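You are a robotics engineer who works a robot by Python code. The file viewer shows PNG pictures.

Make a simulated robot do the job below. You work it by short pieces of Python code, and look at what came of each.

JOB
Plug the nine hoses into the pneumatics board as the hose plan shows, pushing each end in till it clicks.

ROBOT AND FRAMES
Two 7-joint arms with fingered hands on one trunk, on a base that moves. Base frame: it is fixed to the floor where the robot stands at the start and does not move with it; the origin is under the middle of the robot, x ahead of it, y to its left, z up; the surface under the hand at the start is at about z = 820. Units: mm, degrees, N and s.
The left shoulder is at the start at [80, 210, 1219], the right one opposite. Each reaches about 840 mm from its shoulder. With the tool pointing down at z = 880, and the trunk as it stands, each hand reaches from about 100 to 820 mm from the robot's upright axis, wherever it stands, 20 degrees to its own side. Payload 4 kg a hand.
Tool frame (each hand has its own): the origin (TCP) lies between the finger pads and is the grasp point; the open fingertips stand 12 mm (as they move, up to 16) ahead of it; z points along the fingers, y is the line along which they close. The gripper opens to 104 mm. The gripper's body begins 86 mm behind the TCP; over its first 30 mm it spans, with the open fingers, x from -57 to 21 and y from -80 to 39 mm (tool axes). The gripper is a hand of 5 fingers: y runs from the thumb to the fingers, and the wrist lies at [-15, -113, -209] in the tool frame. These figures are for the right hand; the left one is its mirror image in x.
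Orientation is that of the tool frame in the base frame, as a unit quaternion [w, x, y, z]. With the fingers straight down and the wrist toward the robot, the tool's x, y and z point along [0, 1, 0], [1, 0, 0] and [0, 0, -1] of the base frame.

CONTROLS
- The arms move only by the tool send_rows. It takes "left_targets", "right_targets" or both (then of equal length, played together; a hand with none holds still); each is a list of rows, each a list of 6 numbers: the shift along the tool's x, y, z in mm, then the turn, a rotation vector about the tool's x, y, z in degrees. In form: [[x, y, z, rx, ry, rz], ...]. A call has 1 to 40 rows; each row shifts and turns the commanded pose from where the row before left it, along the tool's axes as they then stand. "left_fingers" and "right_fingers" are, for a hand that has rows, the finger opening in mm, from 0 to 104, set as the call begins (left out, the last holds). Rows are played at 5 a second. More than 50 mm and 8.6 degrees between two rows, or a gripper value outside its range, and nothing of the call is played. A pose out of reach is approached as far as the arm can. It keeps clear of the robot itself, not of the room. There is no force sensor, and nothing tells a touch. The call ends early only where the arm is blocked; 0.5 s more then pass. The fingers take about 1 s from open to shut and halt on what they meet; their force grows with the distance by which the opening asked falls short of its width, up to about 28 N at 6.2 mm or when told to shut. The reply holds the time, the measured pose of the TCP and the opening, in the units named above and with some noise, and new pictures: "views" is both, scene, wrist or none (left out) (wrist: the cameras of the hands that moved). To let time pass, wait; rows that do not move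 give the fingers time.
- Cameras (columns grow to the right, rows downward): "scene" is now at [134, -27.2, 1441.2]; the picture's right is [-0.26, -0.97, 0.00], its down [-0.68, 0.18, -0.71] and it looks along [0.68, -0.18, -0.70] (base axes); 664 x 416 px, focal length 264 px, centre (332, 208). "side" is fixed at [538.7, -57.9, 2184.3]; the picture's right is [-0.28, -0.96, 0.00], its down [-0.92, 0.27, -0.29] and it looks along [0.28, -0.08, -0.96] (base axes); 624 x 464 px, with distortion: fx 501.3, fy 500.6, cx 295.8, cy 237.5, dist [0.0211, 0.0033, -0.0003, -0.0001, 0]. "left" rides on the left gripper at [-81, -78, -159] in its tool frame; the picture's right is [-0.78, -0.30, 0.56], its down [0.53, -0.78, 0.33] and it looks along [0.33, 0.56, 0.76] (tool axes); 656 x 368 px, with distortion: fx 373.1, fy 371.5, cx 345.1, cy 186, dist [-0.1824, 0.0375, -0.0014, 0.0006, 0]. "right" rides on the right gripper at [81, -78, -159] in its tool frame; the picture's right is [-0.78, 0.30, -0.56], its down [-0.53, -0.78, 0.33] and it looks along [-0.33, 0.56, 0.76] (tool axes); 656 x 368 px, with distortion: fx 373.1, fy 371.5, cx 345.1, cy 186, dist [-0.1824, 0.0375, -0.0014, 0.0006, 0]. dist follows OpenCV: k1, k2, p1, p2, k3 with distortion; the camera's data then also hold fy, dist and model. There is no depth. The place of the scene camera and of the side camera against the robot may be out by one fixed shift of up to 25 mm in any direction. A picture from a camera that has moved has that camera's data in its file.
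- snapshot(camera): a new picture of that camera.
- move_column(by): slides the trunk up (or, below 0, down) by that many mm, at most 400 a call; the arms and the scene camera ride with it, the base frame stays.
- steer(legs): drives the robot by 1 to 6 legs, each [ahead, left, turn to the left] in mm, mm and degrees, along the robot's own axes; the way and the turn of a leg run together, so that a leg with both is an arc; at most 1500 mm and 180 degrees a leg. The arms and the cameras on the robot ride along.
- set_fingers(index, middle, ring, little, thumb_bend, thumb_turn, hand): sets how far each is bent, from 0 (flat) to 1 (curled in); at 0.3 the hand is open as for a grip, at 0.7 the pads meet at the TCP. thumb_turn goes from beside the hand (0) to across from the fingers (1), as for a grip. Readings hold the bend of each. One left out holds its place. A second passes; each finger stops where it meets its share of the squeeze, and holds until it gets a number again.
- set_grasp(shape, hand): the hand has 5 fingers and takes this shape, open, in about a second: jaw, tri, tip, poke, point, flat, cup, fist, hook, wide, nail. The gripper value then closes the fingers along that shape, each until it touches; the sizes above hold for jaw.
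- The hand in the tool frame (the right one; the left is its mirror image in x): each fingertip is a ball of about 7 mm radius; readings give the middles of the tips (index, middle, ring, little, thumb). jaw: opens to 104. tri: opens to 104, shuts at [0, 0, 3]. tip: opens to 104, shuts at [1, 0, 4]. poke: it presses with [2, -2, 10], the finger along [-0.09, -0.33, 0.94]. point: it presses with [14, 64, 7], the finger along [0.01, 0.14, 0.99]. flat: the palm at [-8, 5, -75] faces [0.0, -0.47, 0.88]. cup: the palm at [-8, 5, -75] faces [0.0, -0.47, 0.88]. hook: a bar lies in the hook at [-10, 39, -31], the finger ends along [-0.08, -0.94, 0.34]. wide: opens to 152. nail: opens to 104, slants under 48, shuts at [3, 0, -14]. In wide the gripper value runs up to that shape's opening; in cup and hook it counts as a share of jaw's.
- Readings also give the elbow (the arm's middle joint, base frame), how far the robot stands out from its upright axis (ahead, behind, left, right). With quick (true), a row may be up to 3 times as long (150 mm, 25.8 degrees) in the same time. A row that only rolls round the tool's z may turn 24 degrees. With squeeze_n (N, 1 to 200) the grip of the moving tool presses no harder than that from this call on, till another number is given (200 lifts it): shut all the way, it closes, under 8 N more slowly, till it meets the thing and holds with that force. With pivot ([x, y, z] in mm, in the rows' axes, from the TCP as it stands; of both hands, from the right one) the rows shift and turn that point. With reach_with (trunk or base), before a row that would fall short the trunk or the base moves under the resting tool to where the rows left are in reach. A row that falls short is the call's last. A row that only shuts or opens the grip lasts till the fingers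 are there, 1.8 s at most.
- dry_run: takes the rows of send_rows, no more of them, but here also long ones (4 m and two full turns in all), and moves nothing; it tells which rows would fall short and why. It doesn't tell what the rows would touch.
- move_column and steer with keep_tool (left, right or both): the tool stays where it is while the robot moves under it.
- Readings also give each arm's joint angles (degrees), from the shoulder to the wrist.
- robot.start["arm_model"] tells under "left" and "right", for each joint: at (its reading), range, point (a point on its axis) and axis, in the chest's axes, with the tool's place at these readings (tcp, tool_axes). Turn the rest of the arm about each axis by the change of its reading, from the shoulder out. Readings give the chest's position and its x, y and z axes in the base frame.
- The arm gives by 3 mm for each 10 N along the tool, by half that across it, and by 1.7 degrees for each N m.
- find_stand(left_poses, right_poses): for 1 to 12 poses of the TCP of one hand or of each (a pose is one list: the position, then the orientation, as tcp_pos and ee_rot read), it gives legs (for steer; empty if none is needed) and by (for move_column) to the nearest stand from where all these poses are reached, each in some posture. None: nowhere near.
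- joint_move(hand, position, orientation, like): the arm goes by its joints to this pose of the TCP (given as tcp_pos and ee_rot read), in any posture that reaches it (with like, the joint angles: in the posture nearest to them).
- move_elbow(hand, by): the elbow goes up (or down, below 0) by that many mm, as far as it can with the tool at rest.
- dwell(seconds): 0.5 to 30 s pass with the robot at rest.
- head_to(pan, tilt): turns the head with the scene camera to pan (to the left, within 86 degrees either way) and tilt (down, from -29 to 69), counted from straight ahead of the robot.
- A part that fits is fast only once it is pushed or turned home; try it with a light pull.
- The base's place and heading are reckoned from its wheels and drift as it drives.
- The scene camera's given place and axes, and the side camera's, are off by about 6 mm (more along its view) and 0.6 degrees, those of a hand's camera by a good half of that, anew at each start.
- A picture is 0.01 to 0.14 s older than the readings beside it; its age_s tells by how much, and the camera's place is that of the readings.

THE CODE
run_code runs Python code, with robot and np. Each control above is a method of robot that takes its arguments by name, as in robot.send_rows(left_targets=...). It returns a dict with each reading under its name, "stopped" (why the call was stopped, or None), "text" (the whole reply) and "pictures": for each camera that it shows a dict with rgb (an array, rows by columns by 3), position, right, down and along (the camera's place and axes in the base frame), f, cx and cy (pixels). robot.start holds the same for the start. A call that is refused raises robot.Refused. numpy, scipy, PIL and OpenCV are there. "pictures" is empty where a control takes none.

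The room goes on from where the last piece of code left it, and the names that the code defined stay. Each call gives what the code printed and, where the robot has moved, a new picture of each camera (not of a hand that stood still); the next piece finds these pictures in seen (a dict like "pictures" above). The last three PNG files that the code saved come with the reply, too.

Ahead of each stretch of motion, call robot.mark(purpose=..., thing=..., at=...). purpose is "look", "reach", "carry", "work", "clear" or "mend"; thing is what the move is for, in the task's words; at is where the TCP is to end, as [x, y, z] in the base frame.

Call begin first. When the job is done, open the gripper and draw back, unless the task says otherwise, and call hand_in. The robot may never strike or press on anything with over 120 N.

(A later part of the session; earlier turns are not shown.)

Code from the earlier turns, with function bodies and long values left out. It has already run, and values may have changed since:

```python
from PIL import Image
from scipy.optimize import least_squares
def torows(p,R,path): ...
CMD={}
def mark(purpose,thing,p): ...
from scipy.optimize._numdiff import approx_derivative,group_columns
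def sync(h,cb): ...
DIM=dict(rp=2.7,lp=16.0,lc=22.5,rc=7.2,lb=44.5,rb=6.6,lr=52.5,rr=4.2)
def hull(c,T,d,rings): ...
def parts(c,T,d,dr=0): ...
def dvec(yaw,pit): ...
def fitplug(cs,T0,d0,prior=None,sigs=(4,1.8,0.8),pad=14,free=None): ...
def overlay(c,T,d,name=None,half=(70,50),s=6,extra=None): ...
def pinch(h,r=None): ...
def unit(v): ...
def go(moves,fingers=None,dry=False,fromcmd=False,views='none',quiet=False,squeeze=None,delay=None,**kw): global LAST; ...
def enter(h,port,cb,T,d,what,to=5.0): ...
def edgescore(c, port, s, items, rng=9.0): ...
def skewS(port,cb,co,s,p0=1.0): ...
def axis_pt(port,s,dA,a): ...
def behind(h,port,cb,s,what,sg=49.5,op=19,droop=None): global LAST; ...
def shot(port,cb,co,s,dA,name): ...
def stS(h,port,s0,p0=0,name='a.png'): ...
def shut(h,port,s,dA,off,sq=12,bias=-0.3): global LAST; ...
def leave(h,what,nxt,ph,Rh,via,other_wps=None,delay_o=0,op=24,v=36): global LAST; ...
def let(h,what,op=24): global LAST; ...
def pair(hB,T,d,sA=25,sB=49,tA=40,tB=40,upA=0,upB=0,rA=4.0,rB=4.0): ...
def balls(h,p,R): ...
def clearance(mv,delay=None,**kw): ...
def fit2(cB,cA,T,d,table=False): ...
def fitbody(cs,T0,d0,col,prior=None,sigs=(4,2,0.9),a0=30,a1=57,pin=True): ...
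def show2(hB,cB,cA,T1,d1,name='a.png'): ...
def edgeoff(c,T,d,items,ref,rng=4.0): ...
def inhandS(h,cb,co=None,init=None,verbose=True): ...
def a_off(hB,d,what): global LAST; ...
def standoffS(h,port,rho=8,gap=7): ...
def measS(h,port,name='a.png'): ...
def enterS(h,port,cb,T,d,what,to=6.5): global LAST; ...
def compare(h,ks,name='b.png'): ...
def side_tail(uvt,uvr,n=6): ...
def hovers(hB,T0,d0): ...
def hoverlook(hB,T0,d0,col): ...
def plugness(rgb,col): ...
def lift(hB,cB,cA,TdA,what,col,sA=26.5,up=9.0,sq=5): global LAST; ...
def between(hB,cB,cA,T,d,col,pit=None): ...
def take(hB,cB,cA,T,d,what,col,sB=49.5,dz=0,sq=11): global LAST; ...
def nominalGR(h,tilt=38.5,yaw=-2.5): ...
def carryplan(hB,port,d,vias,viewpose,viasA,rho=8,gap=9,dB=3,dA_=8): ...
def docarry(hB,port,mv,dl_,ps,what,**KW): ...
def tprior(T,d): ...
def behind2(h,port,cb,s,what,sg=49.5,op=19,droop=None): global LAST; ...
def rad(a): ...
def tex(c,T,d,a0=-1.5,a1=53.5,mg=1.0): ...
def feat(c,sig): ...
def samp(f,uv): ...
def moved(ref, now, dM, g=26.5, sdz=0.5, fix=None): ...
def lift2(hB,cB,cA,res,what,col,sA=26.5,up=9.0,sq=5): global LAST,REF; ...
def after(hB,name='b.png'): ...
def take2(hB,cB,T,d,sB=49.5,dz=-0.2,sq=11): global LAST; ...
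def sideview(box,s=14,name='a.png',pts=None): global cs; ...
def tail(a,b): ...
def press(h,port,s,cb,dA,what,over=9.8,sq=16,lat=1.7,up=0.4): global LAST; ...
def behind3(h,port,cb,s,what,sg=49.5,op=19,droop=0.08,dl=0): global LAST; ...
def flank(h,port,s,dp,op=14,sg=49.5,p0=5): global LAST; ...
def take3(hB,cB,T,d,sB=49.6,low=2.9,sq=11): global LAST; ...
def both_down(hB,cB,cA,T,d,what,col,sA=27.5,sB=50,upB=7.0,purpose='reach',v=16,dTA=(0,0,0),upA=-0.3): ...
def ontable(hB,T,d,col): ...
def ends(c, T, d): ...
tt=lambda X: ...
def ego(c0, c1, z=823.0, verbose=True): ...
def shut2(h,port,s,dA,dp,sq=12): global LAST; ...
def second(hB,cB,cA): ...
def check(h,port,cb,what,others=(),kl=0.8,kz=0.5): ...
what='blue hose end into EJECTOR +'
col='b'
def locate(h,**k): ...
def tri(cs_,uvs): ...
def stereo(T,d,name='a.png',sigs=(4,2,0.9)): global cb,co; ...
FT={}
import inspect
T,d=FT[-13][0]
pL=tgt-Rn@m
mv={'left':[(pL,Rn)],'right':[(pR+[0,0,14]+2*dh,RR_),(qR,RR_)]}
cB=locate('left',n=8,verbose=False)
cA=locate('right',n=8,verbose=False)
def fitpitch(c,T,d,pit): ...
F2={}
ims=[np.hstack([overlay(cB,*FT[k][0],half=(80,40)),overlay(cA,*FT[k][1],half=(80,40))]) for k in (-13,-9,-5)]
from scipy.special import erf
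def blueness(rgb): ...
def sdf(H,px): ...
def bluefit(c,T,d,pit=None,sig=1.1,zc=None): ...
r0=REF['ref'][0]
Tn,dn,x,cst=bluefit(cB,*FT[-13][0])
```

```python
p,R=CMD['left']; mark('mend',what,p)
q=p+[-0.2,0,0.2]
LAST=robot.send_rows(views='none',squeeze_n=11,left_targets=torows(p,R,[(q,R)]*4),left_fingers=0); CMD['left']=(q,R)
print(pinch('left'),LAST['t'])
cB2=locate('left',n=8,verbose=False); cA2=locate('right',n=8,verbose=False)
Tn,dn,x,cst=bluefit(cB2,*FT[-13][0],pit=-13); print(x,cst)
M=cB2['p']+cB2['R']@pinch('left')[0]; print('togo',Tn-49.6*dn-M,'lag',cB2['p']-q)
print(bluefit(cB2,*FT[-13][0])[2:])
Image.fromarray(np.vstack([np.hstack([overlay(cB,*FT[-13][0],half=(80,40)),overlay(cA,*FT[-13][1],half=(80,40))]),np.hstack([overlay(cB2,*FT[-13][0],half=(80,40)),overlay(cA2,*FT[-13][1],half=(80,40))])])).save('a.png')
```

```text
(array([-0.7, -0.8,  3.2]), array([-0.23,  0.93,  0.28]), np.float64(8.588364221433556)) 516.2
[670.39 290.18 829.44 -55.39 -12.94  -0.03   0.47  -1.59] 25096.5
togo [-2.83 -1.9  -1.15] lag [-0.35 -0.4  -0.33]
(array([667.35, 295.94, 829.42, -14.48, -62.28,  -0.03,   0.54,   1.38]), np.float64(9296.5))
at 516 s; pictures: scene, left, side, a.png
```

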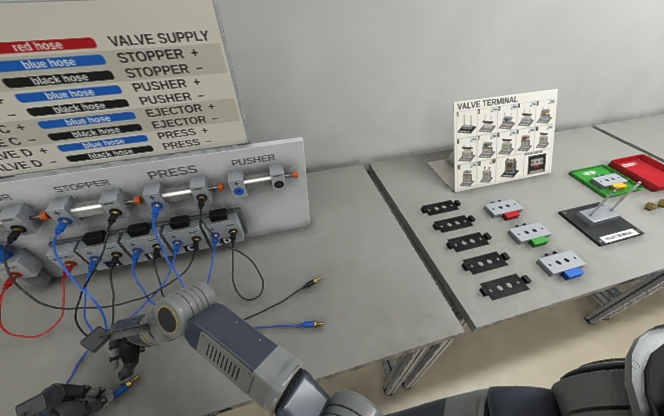

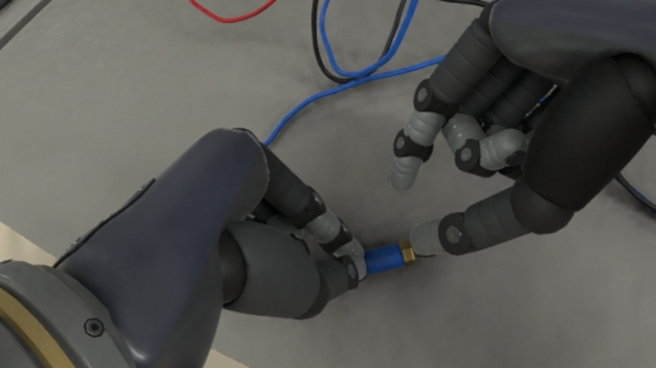

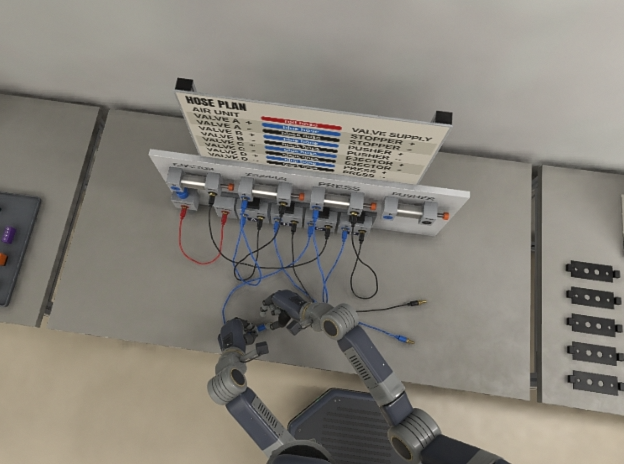

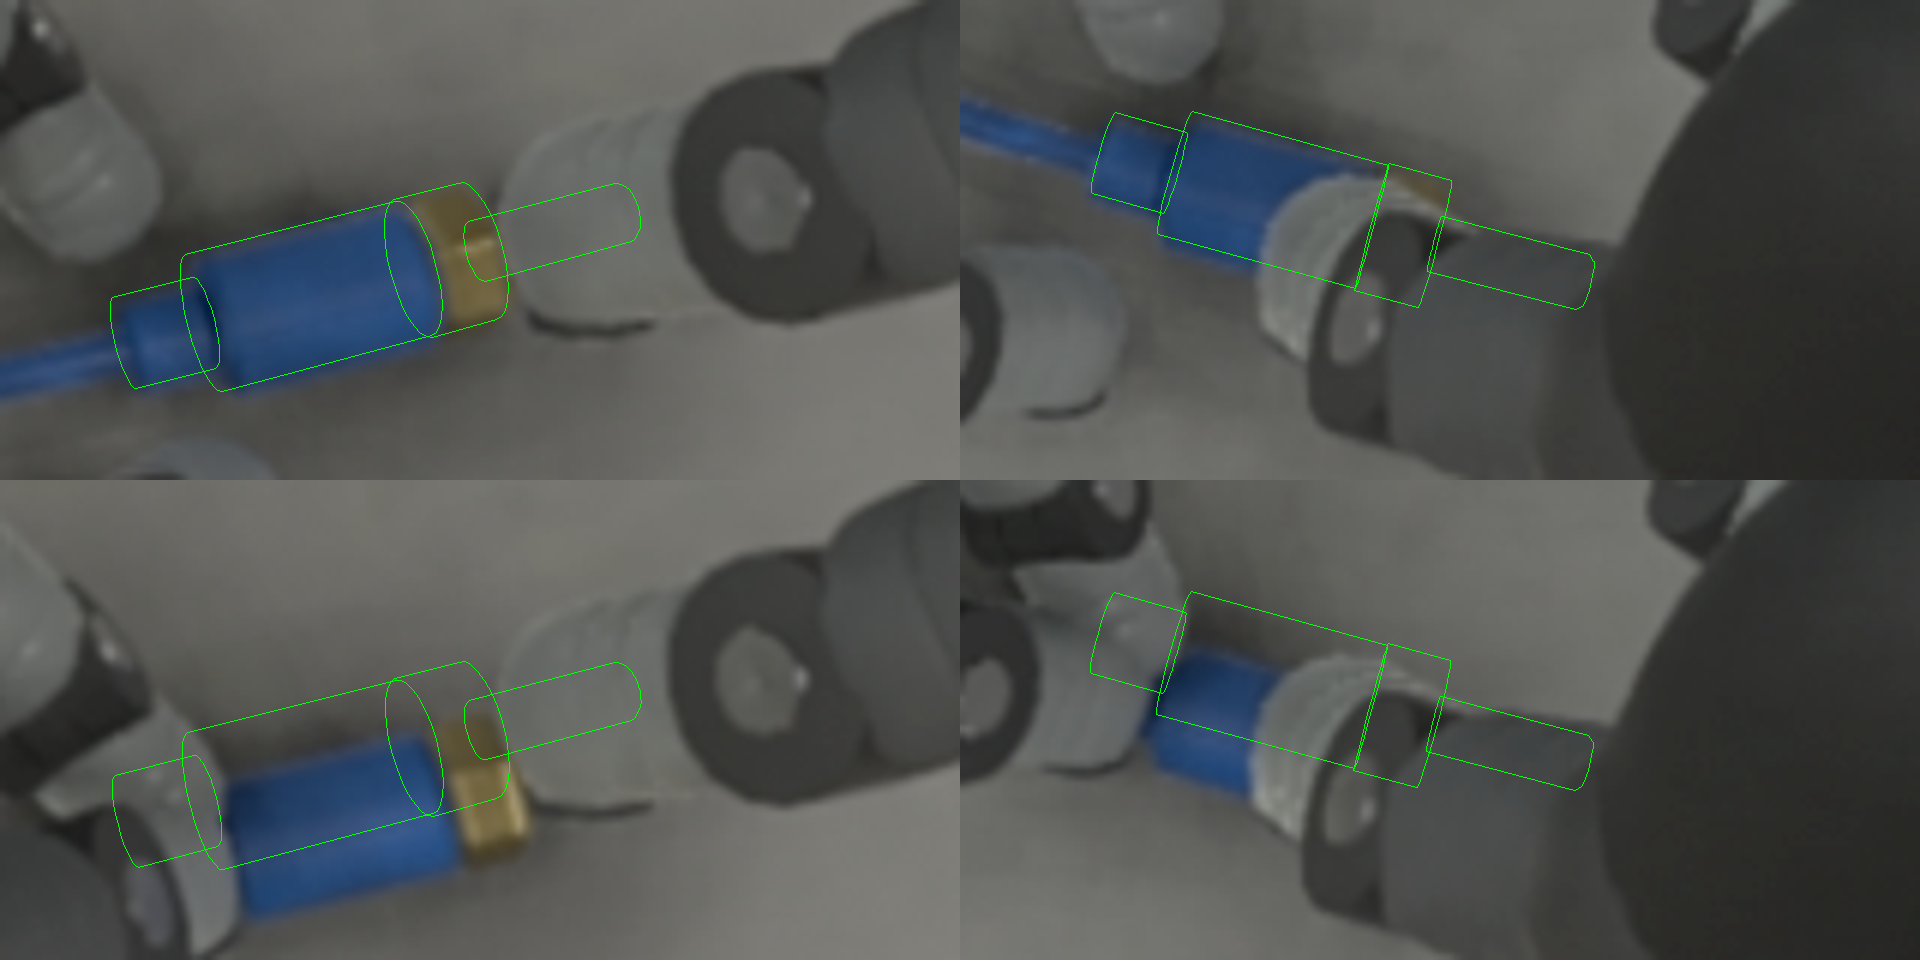

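```python
def bodyfit(c,T,d,z=827.7,sig=1.1,smax=39):
    b=blueness(c['rgb']); a=c['rgb'].astype(float)
    for it in range(3):
        H=hull(c,T,d,[(19,11),(smax,11)]); x0,y0=np.floor(H.min(0)).astype(int); x1,y1=np.ceil(H.max(0)).astype(int)
        U,V=np.meshgrid(np.arange(x0,x1+1),np.arange(y0,y1+1)); px=np.c_[U.ravel(),V.ravel()].astype(float); bb=b[y0:y1+1,x0:x1+1].ravel(); k=sdf(H,px)<0; px,bb=px[k],np.maximum(bb[k],-0.05)
        def res(x):
            d_=dvec(x[2],0); T_=np.r_[x[:2],z]; m=0.5*(1-erf(sdf(hull(c,T_,d_,[(DIM['lc'],6.5),(70,6.5)]),px)/(np.sqrt(2)*sig)))
            return (x[3]+x[4]*m-bb)/0.05
        x=np.r_[T[:2],np.degrees(np.arctan2(d[1],d[0])),0,0.55]
        s=least_squares(res,x,jac=lambda x:approx_derivative(res,x,method='2-point',abs_step=0.02),max_nfev=30); x=s.x; T,d=np.r_[x[:2],z],dvec(x[2],0)
    return T,d,x.round(2)
print(bodyfit(*r0)[2],r0[1],np.degrees(np.arctan2(r0[2][1],r0[2][0])))
Tf,df,x=bodyfit(cB2,np.array([685.5,272,827.7]),dvec(-55,0)); print(x)
TfA=Tf+[1.0,-0.8,0]
Image.fromarray(np.hstack([overlay(cB2,Tf,df,half=(80,40)),overlay(cA2,TfA,df,half=(80,40))])).save('a.png')
f=np.array(LAST['left_fingertips']); print([(cB2['p']+cB2['R']@f[i]).round(1) for i in (0,4)],Tf-49.6*df)
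```

```text
[ 836.12 -201.13  -92.75   -0.      0.53] [ 836.07 -202.17  827.7 ] -91.93796002375453
[683.74 272.4  -56.11  -0.03   0.57]
[array([661.9, 315.6, 835.9]), array([654. , 312.8, 837.6])] [656.09 313.57 827.7 ]
at 516 s; pictures: a.png
```

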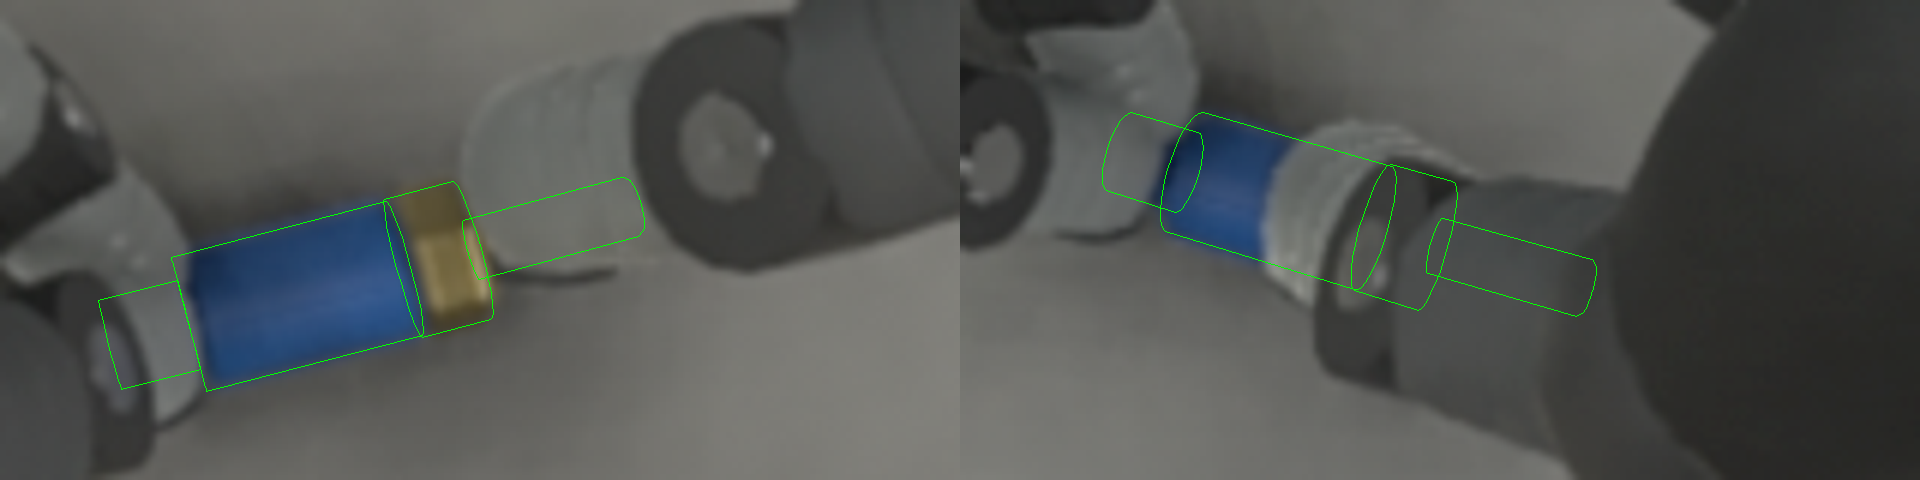

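```python
df=dvec(-55.5,0); Tf=np.array([683.74,272.4,827.7])+1.0*df
(pA,RA),(pB,RB)=pair('left',Tf,df,sA=27.0,sB=50,upA=-0.5,upB=7.0); pA=pA+np.array([1.0,-0.6,0])
mL=pinch('left')[0]; ML=cB2['p']+cB2['R']@mL
sync('left',cB2); sync('right',cA2)
mv={'right':[(pA+[0,0,16],RA),(pA,RA)],'left':[(ML-RB@mL,RB)]}
print(pB,ML-RB@mL,pA)
clearance(mv,{'right':1},v=14,w=4)
tx=go(mv,fromcmd=True,v=14,w=4,delay={'right':1},dry=True); assert tx.startswith('every row'),tx
mark('mend',what,pA)
go(mv,fromcmd=True,v=14,w=4,delay={'right':1},quiet=True)
cB,cA,res=ontable('left',Tf,df,col)
```

```text
[655.15 315.2  837.29] [657.24 316.89 838.71] [671.81 291.84 830.04]
rows 7 hand gap [23, 23, 23, 19, 11, 5, 5, 6] 
  board gap [182, 182, 184, 188, 192, 195, 196, 196]
B [683.21 271.6  827.7 ] -59.2 {'rms': 0.074, 'nuis': array([-0.37,  0.  ])} s 48.9 off [-0.12 -0.08  8.48] lag [ 0.39  0.66 -0.57] []
A [683.99 270.73 827.7 ] -59.2 {'rms': 0.11, 'nuis': array([-0.25, -0.14])} s 27.2 off [0.38 0.23 2.39] lag [0.72 1.16 2.4 ] []
at 519 s; pictures: scene, right, left, side, a.png
```

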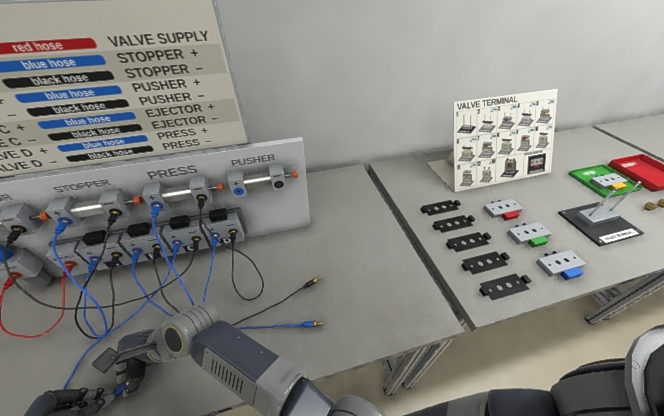

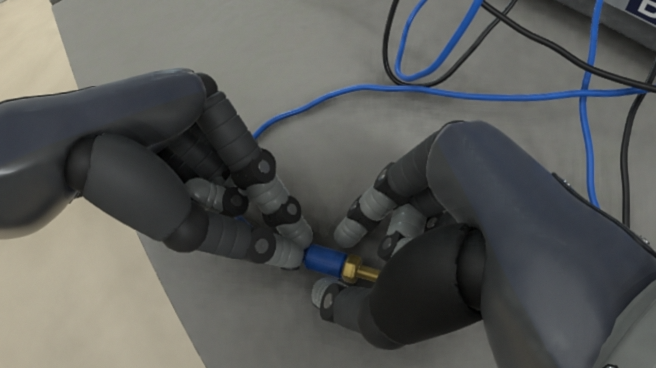

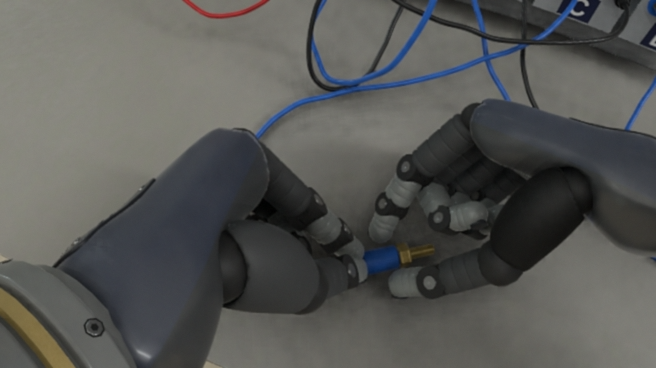

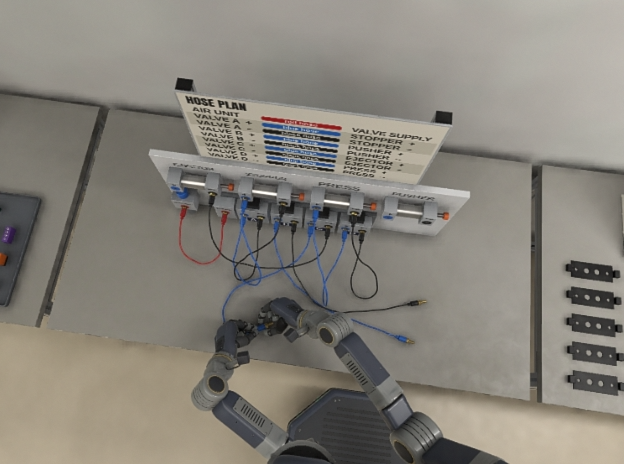

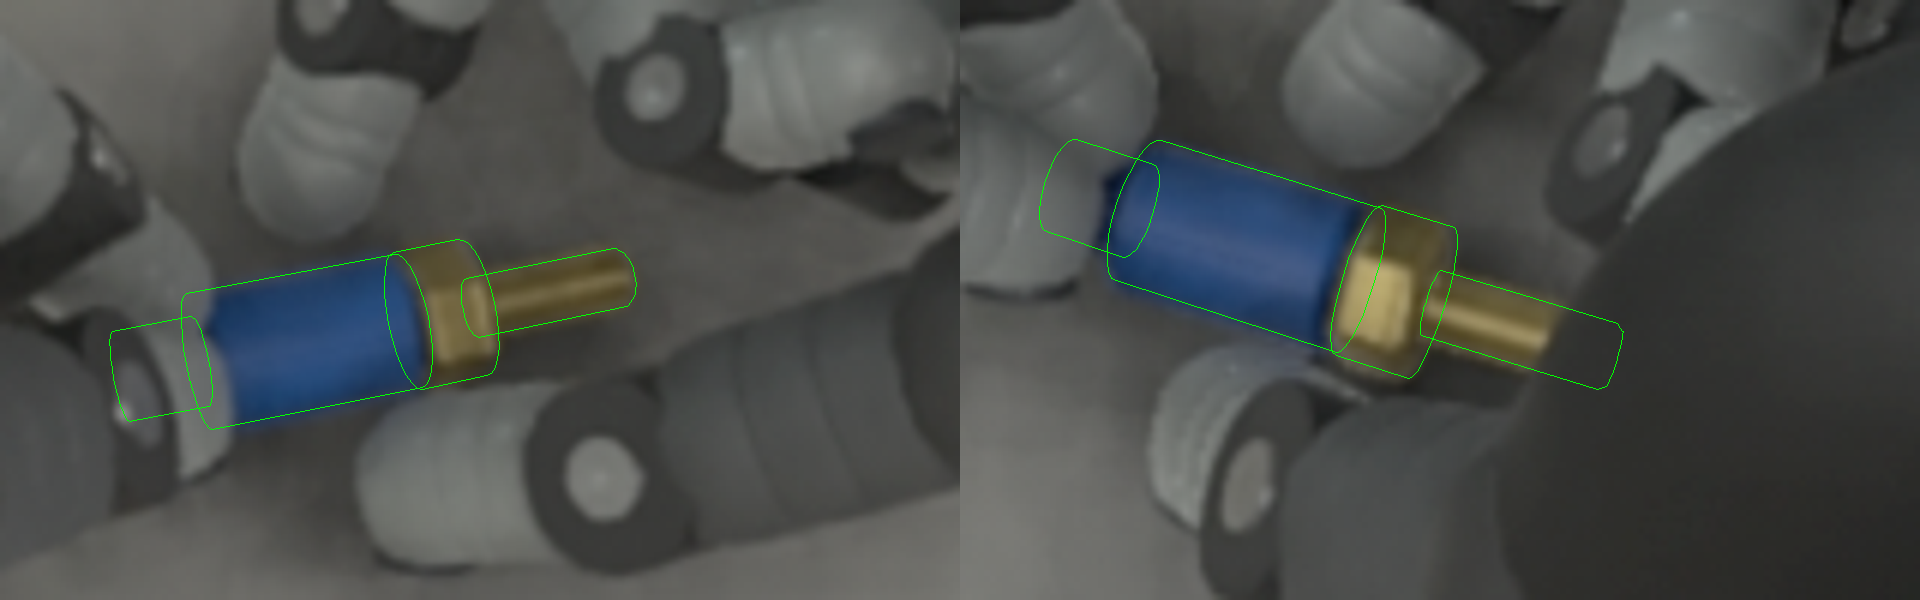

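```python
hA='right'; hB='left'
cB=locate(hB,n=8,verbose=False); cA=locate(hA,n=8,verbose=False)
T,d=res['A']; p,R=CMD[hA]; M0=cA['p']+cA['R']@pinch(hA)[0]
REF=dict(ref=[(cB,)+tuple(res['B']),(cA,)+tuple(res['A'])],M0=M0,C0=T-27.2*d)
lag=cA['p']-p; up=10.3; top=p+lag*[0.5,0.5,1]+[0,0,up+0.6]
mark('mend',what,top)
LAST=robot.send_rows(views='none',squeeze_n=5,right_targets=torows(p,R,[(p+[0,0,1.0],R)]+[(p,R)]*4),right_fingers=0)
print('A gap',pinch(hA)[2])
assert pinch(hA)[2]>21.5
pl,Rl=CMD['left']; ql=pl+[-0.6,-0.2,0]
pathR=[(p,R)]*2+[(p+(top-p)*f,R) for f in (0.3,0.7,1.0)]
LAST=robot.send_rows(views='none',right_targets=torows(p,R,pathR),left_targets=torows(pl,Rl,[(pl,Rl)]+[(ql,Rl)]*4),left_fingers=21)
CMD['right']=pathR[-1]; CMD['left']=(ql,Rl)
print('A gap',pinch(hA)[2],LAST['t'])
cB,cA,T,d=after(hB); T,d=second(hB,cB,cA)
Image.fromarray(overlay(cB,T,d,half=(80,50))).save('a.png')
```

```text
A gap 22.211258406492867
A gap 26.848463643195675 522.3
pinch travel [-0.03  1.54 11.14] plug motion [ 0.19  2.32 10.67  0.52 -3.95  0.96  1.06] cost 8502
B to go [-0.03  0.56  4.38] B gap 36.4 lagB [-0.11  0.76 -0.61]
B only [-0.26  1.96 11.14 -0.57  0.2   0.97] 4367 [-0.14  0.47  3.19]
at 522 s; pictures: scene, right, left, side, b.png, a.png
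```

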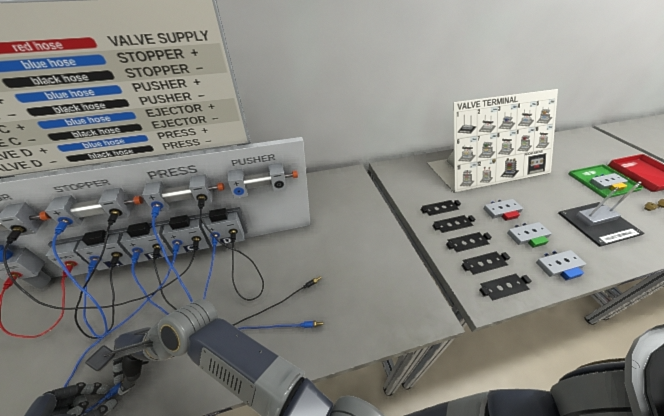

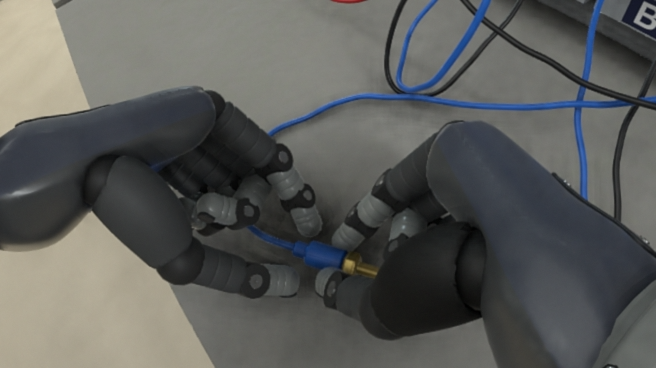

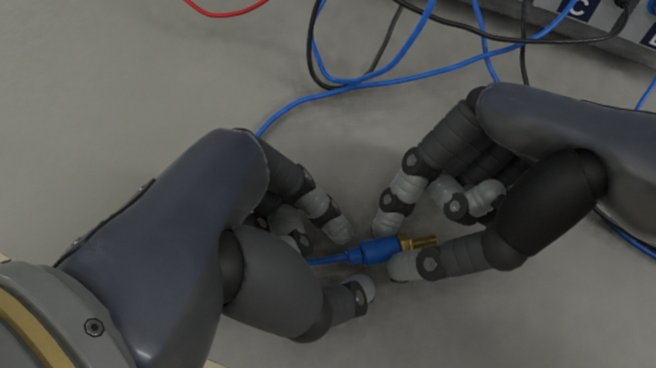

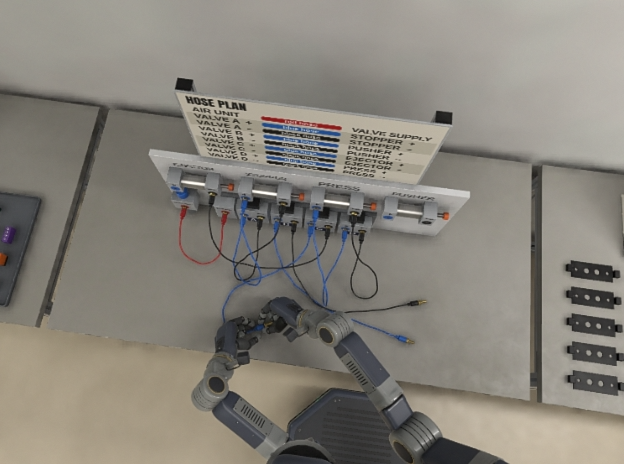

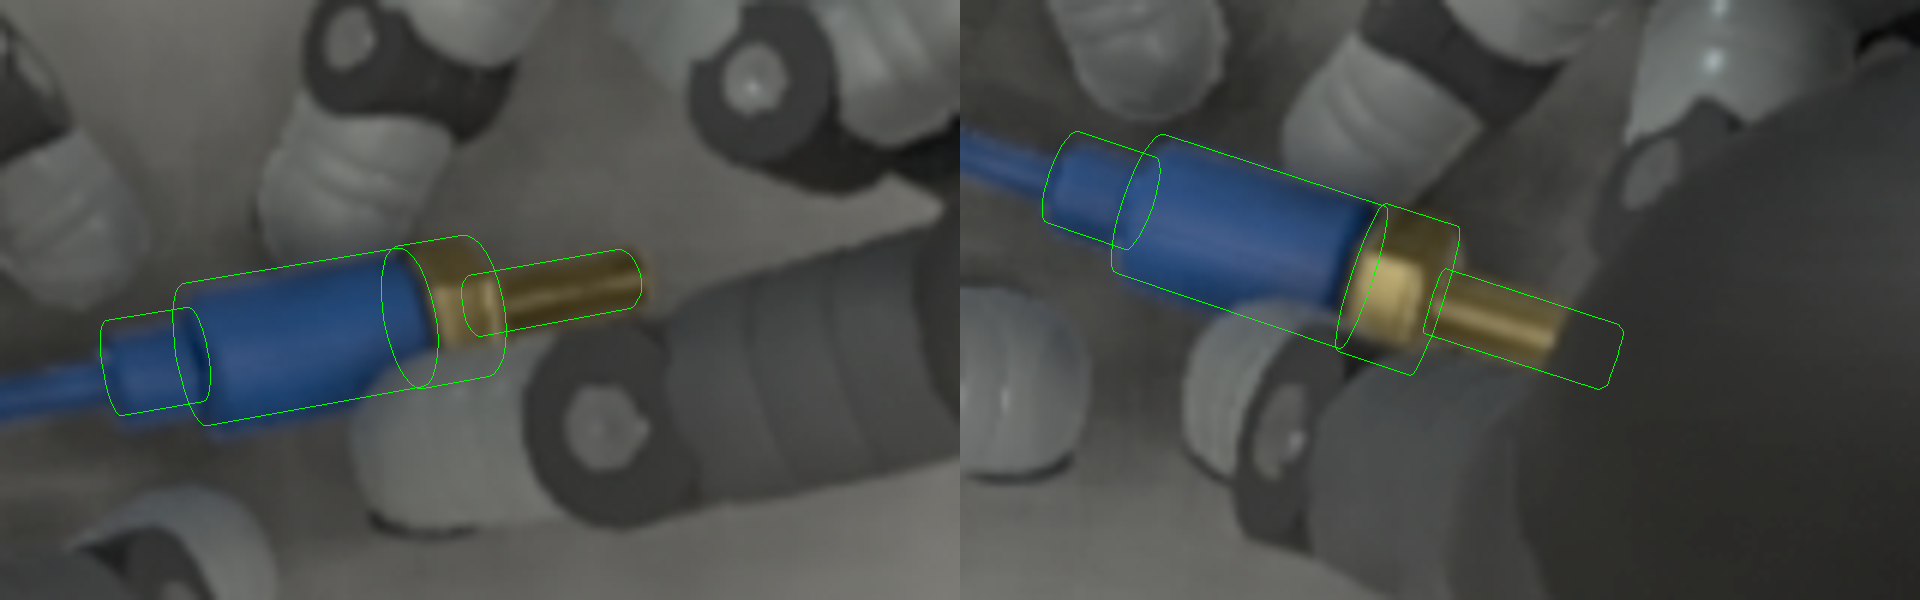

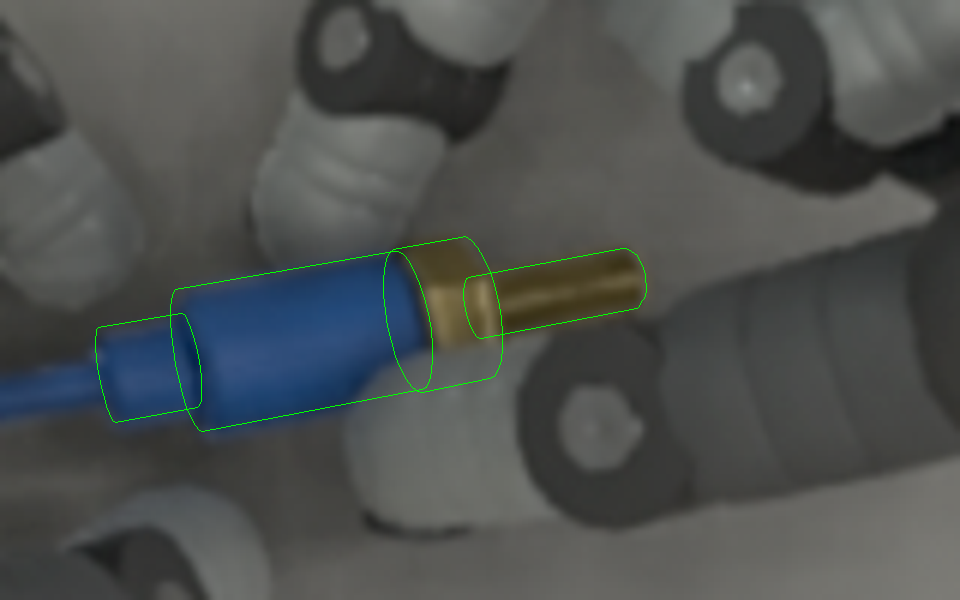

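```python
cB,cA,T,d=take3(hB,cB,T,d,low=2.2)
T2,d2=second(hB,cB,cA); print(pinch('left'),pinch('right'))
```

```text
B to go [-0.19  0.56  3.19] command [-0.22  0.67 -0.03]
[-0.8, 8.0, 3.6] [0.0, -10.3, 3.0] 524.3
pinch travel [ 0.15  0.98 10.78] plug motion [-0.49  1.74 11.04 -0.27 -4.75  1.06  1.1 ] cost 9346
B to go [0.93 1.6  4.72] B gap 18.3 lagB [-0.17 -0.41 -0.5 ]
B only [-0.33  0.84 10.78 -2.12  3.03  1.05] 4545 [1.71 1.11 1.34]
(array([-0.4 , -1.15,  3.3 ]), array([-0.04,  1.  ,  0.03]), np.float64(18.3273020382161)) (array([ 0.45, -0.4 ,  3.7 ]), array([0.  , 1.  , 0.06]), np.float64(25.051347269158995))
at 524 s; pictures: scene, left, side, a.png
```

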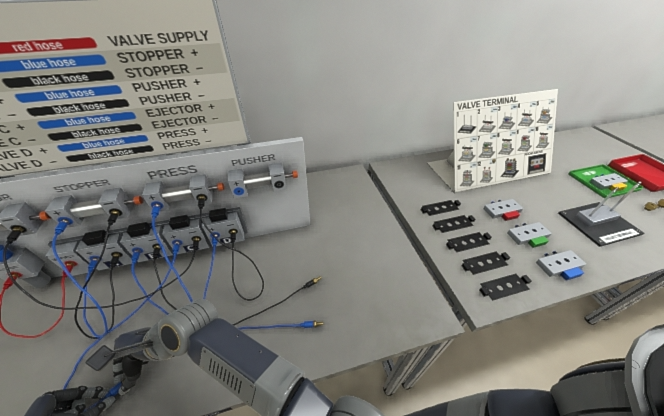

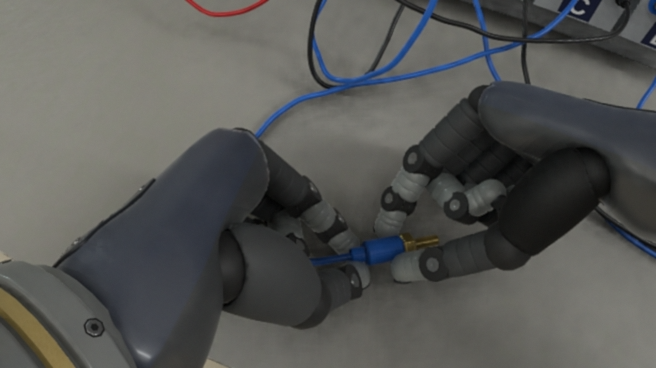

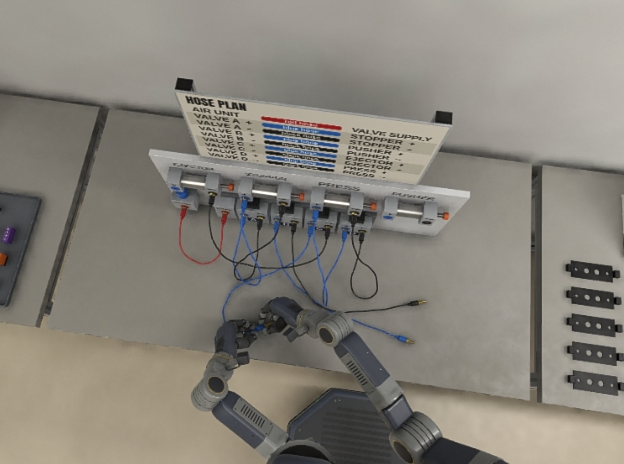

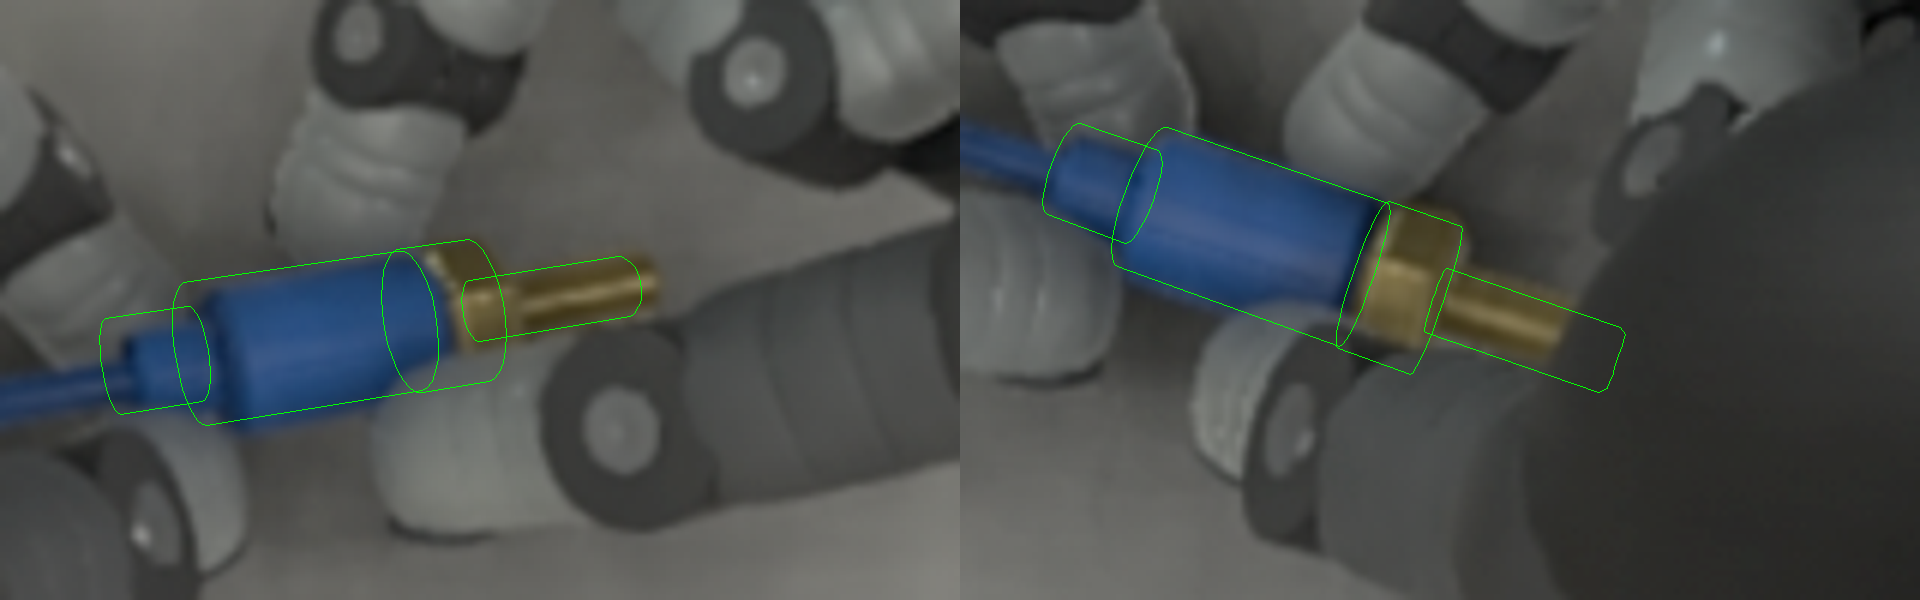

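```python
def chroma(rgb):
    a=rgb.astype(float); return (a[...,2]-a[...,0])/(a[...,2]+a[...,0]+10)
def cmodel(c,T,d,px,sig,gr=0.0):
    P=parts(c,T,d); m=lambda H:0.5*(1-erf((sdf(H,px)-gr)/(np.sqrt(2)*sig)))
    hs=hull(c,T,d,[(DIM['lr'],2.0),(DIM['lr']+7,2.0)])
    bl=np.maximum(np.maximum(m(P['body']),m(P['rel'])),m(hs)); br=np.maximum(m(P['pin']),m(P['col']))
    behind=(c['position']-(T-DIM['lc']*d))@d<0
    if behind: br=br*(1-bl)
    else: bl=bl*(1-br)
    return bl,br
def jointfit(cs,offs,T,d,prior=None,sig=1.1,gr=0.0):
    dat=[]
    for c,o in zip(cs,offs):
        H=hull(c,T+o,d,[(-3,6),(14,10),(46,10),(56,7)]); x0,y0=np.floor(H.min(0)).astype(int); x1,y1=np.ceil(H.max(0)).astype(int)
        U,V=np.meshgrid(np.arange(x0,x1+1),np.arange(y0,y1+1)); px=np.c_[U.ravel(),V.ravel()].astype(float); k=sdf(H,px)<0
        dat.append((px[k],chroma(c['rgb'])[y0:y1+1,x0:x1+1].ravel()[k]))
    def res(x):
        d_=dvec(x[3],x[4]); T_=x[:3]+27*d_; r=[]
        for i,(c,o,(px,b)) in enumerate(zip(cs,offs,dat)):
            bl,br=cmodel(c,T_+o,d_,px,sig,gr); e=(x[5+3*i]+x[6+3*i]*bl+x[7+3*i]*br-b)/0.05
            r.append(np.sign(e)*np.sqrt(4*np.log1p(e*e/4)))
        if prior: r.append(prior(T_,d_))
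        return np.concatenate(r)
    x=np.r_[T-27*d,np.degrees(np.arctan2(d[1],d[0])),np.degrees(np.arcsin(d[2])),[-0.03,0.55,-0.3]*len(cs)]
    s=least_squares(res,x,jac=lambda x:approx_derivative(res,x,method='2-point',abs_step=0.02),max_nfev=40); x=s.x; d_=dvec(x[3],x[4])
    return x[:3]+27*d_,d_,x.round(2),round(2*s.cost)
# calibrate the two cameras' offset on the flat plug
(c0B,T0B,d0B),(c0A,T0A,d0A)=REF['ref']
fl=lambda T,d:np.array([(T[2]-827.7)/0.01,d[2]/0.0005])
a=jointfit([c0B],[np.zeros(3)],T0B,d0B,fl); b=jointfit([c0A],[np.zeros(3)],T0A,d0A,fl); print(a[2:],b[2:]); OFFA=b[2][:3]-a[2][:3]; print(OFFA)
print('ref joint',jointfit([c0B,c0A],[np.zeros(3),OFFA],T0B,d0B)[2:])
Tj,dj,x,cs_=jointfit([cB,cA],[np.zeros(3),OFFA],T+1.5*d,dvec(-59,-9)); print(x,cs_)
M=cB['p']+cB['R']@pinch('left')[0]; MA=cA['p']+cA['R']@pinch('right')[0]; g=(Tj-M)@dj; gA=(Tj+OFFA-MA)@dj
print('left: s',g,'togo',Tj-g*dj-M,' right: s',gA,'togo',Tj+OFFA-gA*dj-MA)
Image.fromarray(np.hstack([overlay(cB,Tj,dj,half=(80,50)),overlay(cA,Tj+OFFA,dj,half=(80,50))])).save('a.png')
```

```text
(array([668.92, 295.07, 827.69, -58.49,   0.03,  -0.02,   0.56,  -0.32]), 6661) (array([669.83, 293.98, 827.68, -58.31,   0.03,  -0.01,   0.51,  -0.3 ]), 6641)
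[ 0.91 -1.09 -0.01]
ref joint (array([669.78, 294.23, 826.86, -62.31,  11.18,  -0.02,   0.56,  -0.31,  -0.  ,   0.51,  -0.3 ]), 12765)
[668.63 295.47 840.36 -57.81  -3.02  -0.01   0.57  -0.29   0.     0.52  -0.3 ] 10531
left: s 49.04474058860932 togo [ 0.35 -0.13  5.53]  right: s 27.256632913955652 togo [-0.8  -0.47 -0.55]
at 524 s; pictures: a.png
```

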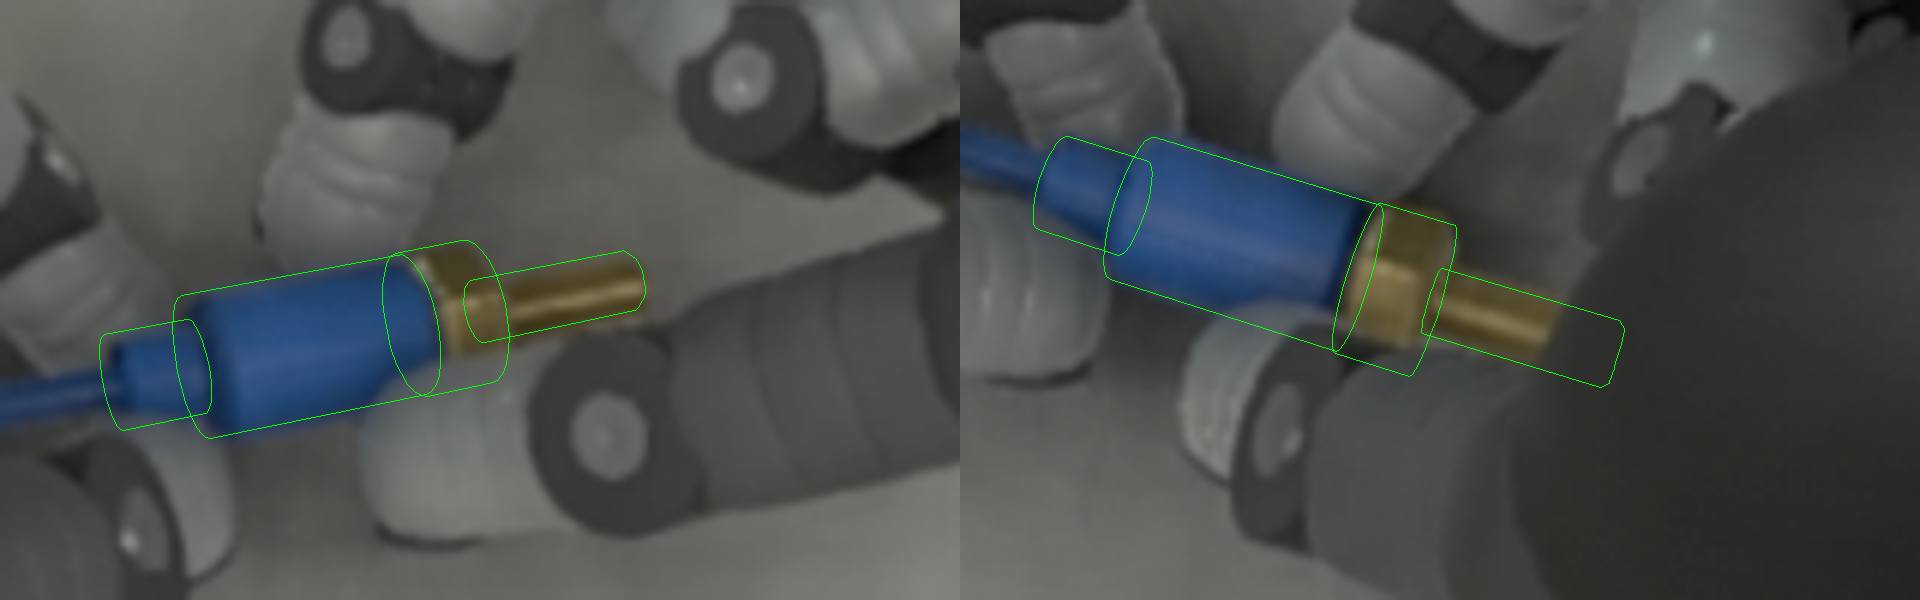

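```python
import types,re
src={k:v for k,v in globals().items() if isinstance(v,types.FunctionType)}
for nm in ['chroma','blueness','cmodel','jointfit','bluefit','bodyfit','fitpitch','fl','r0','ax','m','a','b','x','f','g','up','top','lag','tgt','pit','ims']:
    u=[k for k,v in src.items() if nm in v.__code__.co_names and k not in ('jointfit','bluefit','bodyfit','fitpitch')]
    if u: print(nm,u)
def relief(cB,cA,T,d,name='a.png'):
    Tj,dj,x,cs_=jointfit([cB,cA],[np.zeros(3),OFFA],T,d)
    M=cB['p']+cB['R']@pinch('left')[0]; MA=cA['p']+cA['R']@pinch('right')[0]; g=(Tj-M)@dj; gA=(Tj+OFFA-MA)@dj
    print(x[:5],cs_,'left: s %.1f'%g,'togo',Tj-g*dj-M,'gap %.1f'%pinch('left')[2],'lag',cB['p']-CMD['left'][0],' right: s %.1f'%gA,'togo',Tj+OFFA-gA*dj-MA,'gap %.1f'%pinch('right')[2])
    Image.fromarray(np.hstack([overlay(cB,Tj,dj,half=(80,50)),overlay(cA,Tj+OFFA,dj,half=(80,50))])).save(name); return Tj,dj
p,R=CMD['left']; q=p+[0,0,6.0]-0.4*unit(dj*[1,1,0])
mark('mend',what,q)
LAST=robot.send_rows(views='none',left_targets=torows(p,R,[(p,R),((p+q)/2,R),(q,R)]),left_fingers=15); CMD['left']=(q,R)
cB=locate('left',n=10,verbose=False); cA=locate('right',n=10,verbose=False)
T,d=relief(cB,cA,Tj,dj)
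```

```text
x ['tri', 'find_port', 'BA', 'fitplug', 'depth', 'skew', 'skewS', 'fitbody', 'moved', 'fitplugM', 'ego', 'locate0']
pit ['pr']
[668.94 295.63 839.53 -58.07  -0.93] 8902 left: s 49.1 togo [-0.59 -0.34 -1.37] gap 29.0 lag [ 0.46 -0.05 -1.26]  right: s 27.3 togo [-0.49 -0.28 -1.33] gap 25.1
at 526 s; pictures: scene, left, side, a.png
```

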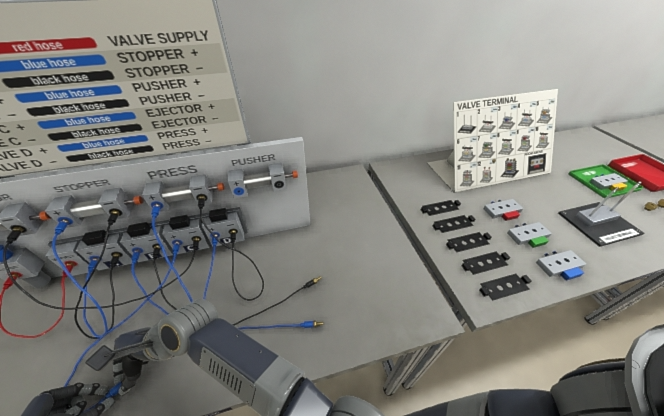

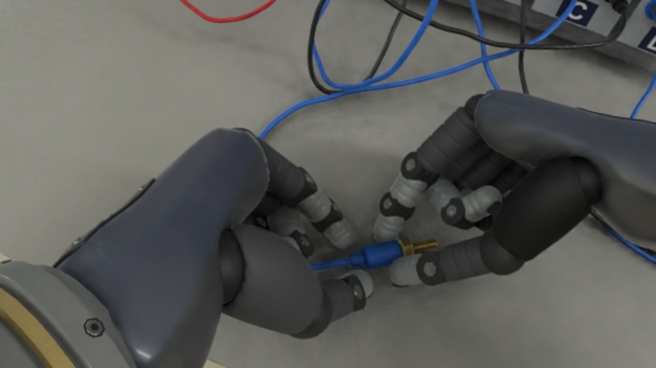

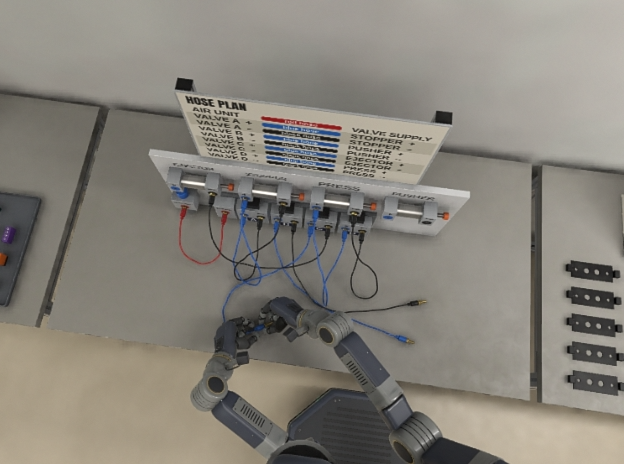

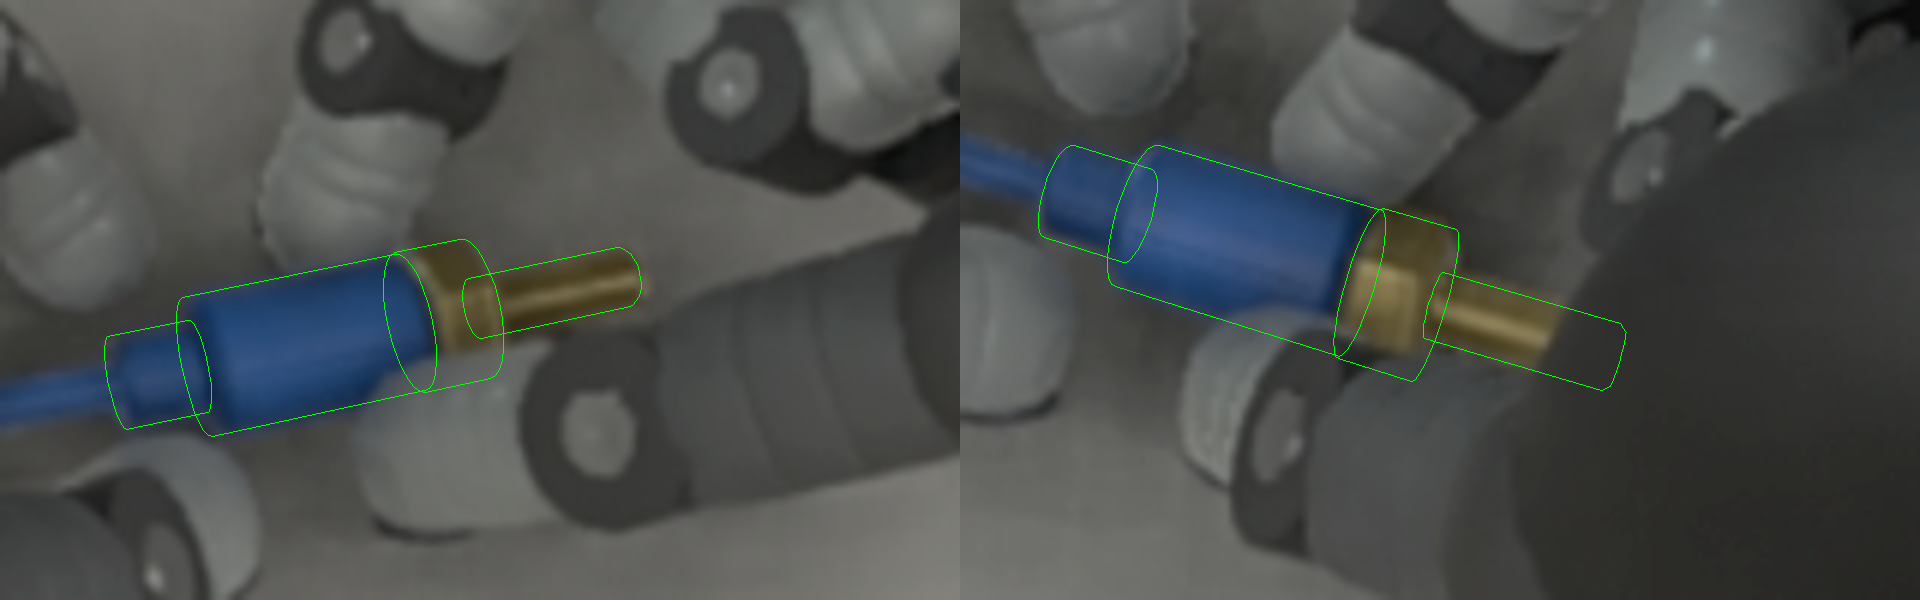

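```python
p,R=CMD['left']; q=p+[-0.3,-0.3,-2.3]
LAST=robot.send_rows(views='none',squeeze_n=11,left_targets=torows(p,R,[(q,R)]*4),left_fingers=0); CMD['left']=(q,R)
cB=locate('left',n=10,verbose=False); cA=locate('right',n=10,verbose=False)
T,d=relief(cB,cA,T,d); print(pinch('left'),LAST['t'])
```

```text
[669.05 295.22 839.81 -59.12   1.52] 13025 left: s 48.9 togo [-0.33 -0.22 -0.64] gap 16.2 lag [ 1.43 -0.81 -0.62]  right: s 27.7 togo [-0.49 -0.33 -1.13] gap 25.1
(array([-0.65, -0.55,  3.05]), array([-0.08,  0.99,  0.08]), np.float64(16.204628968291747)) 526.9
at 527 s; pictures: scene, left, side, a.png
```

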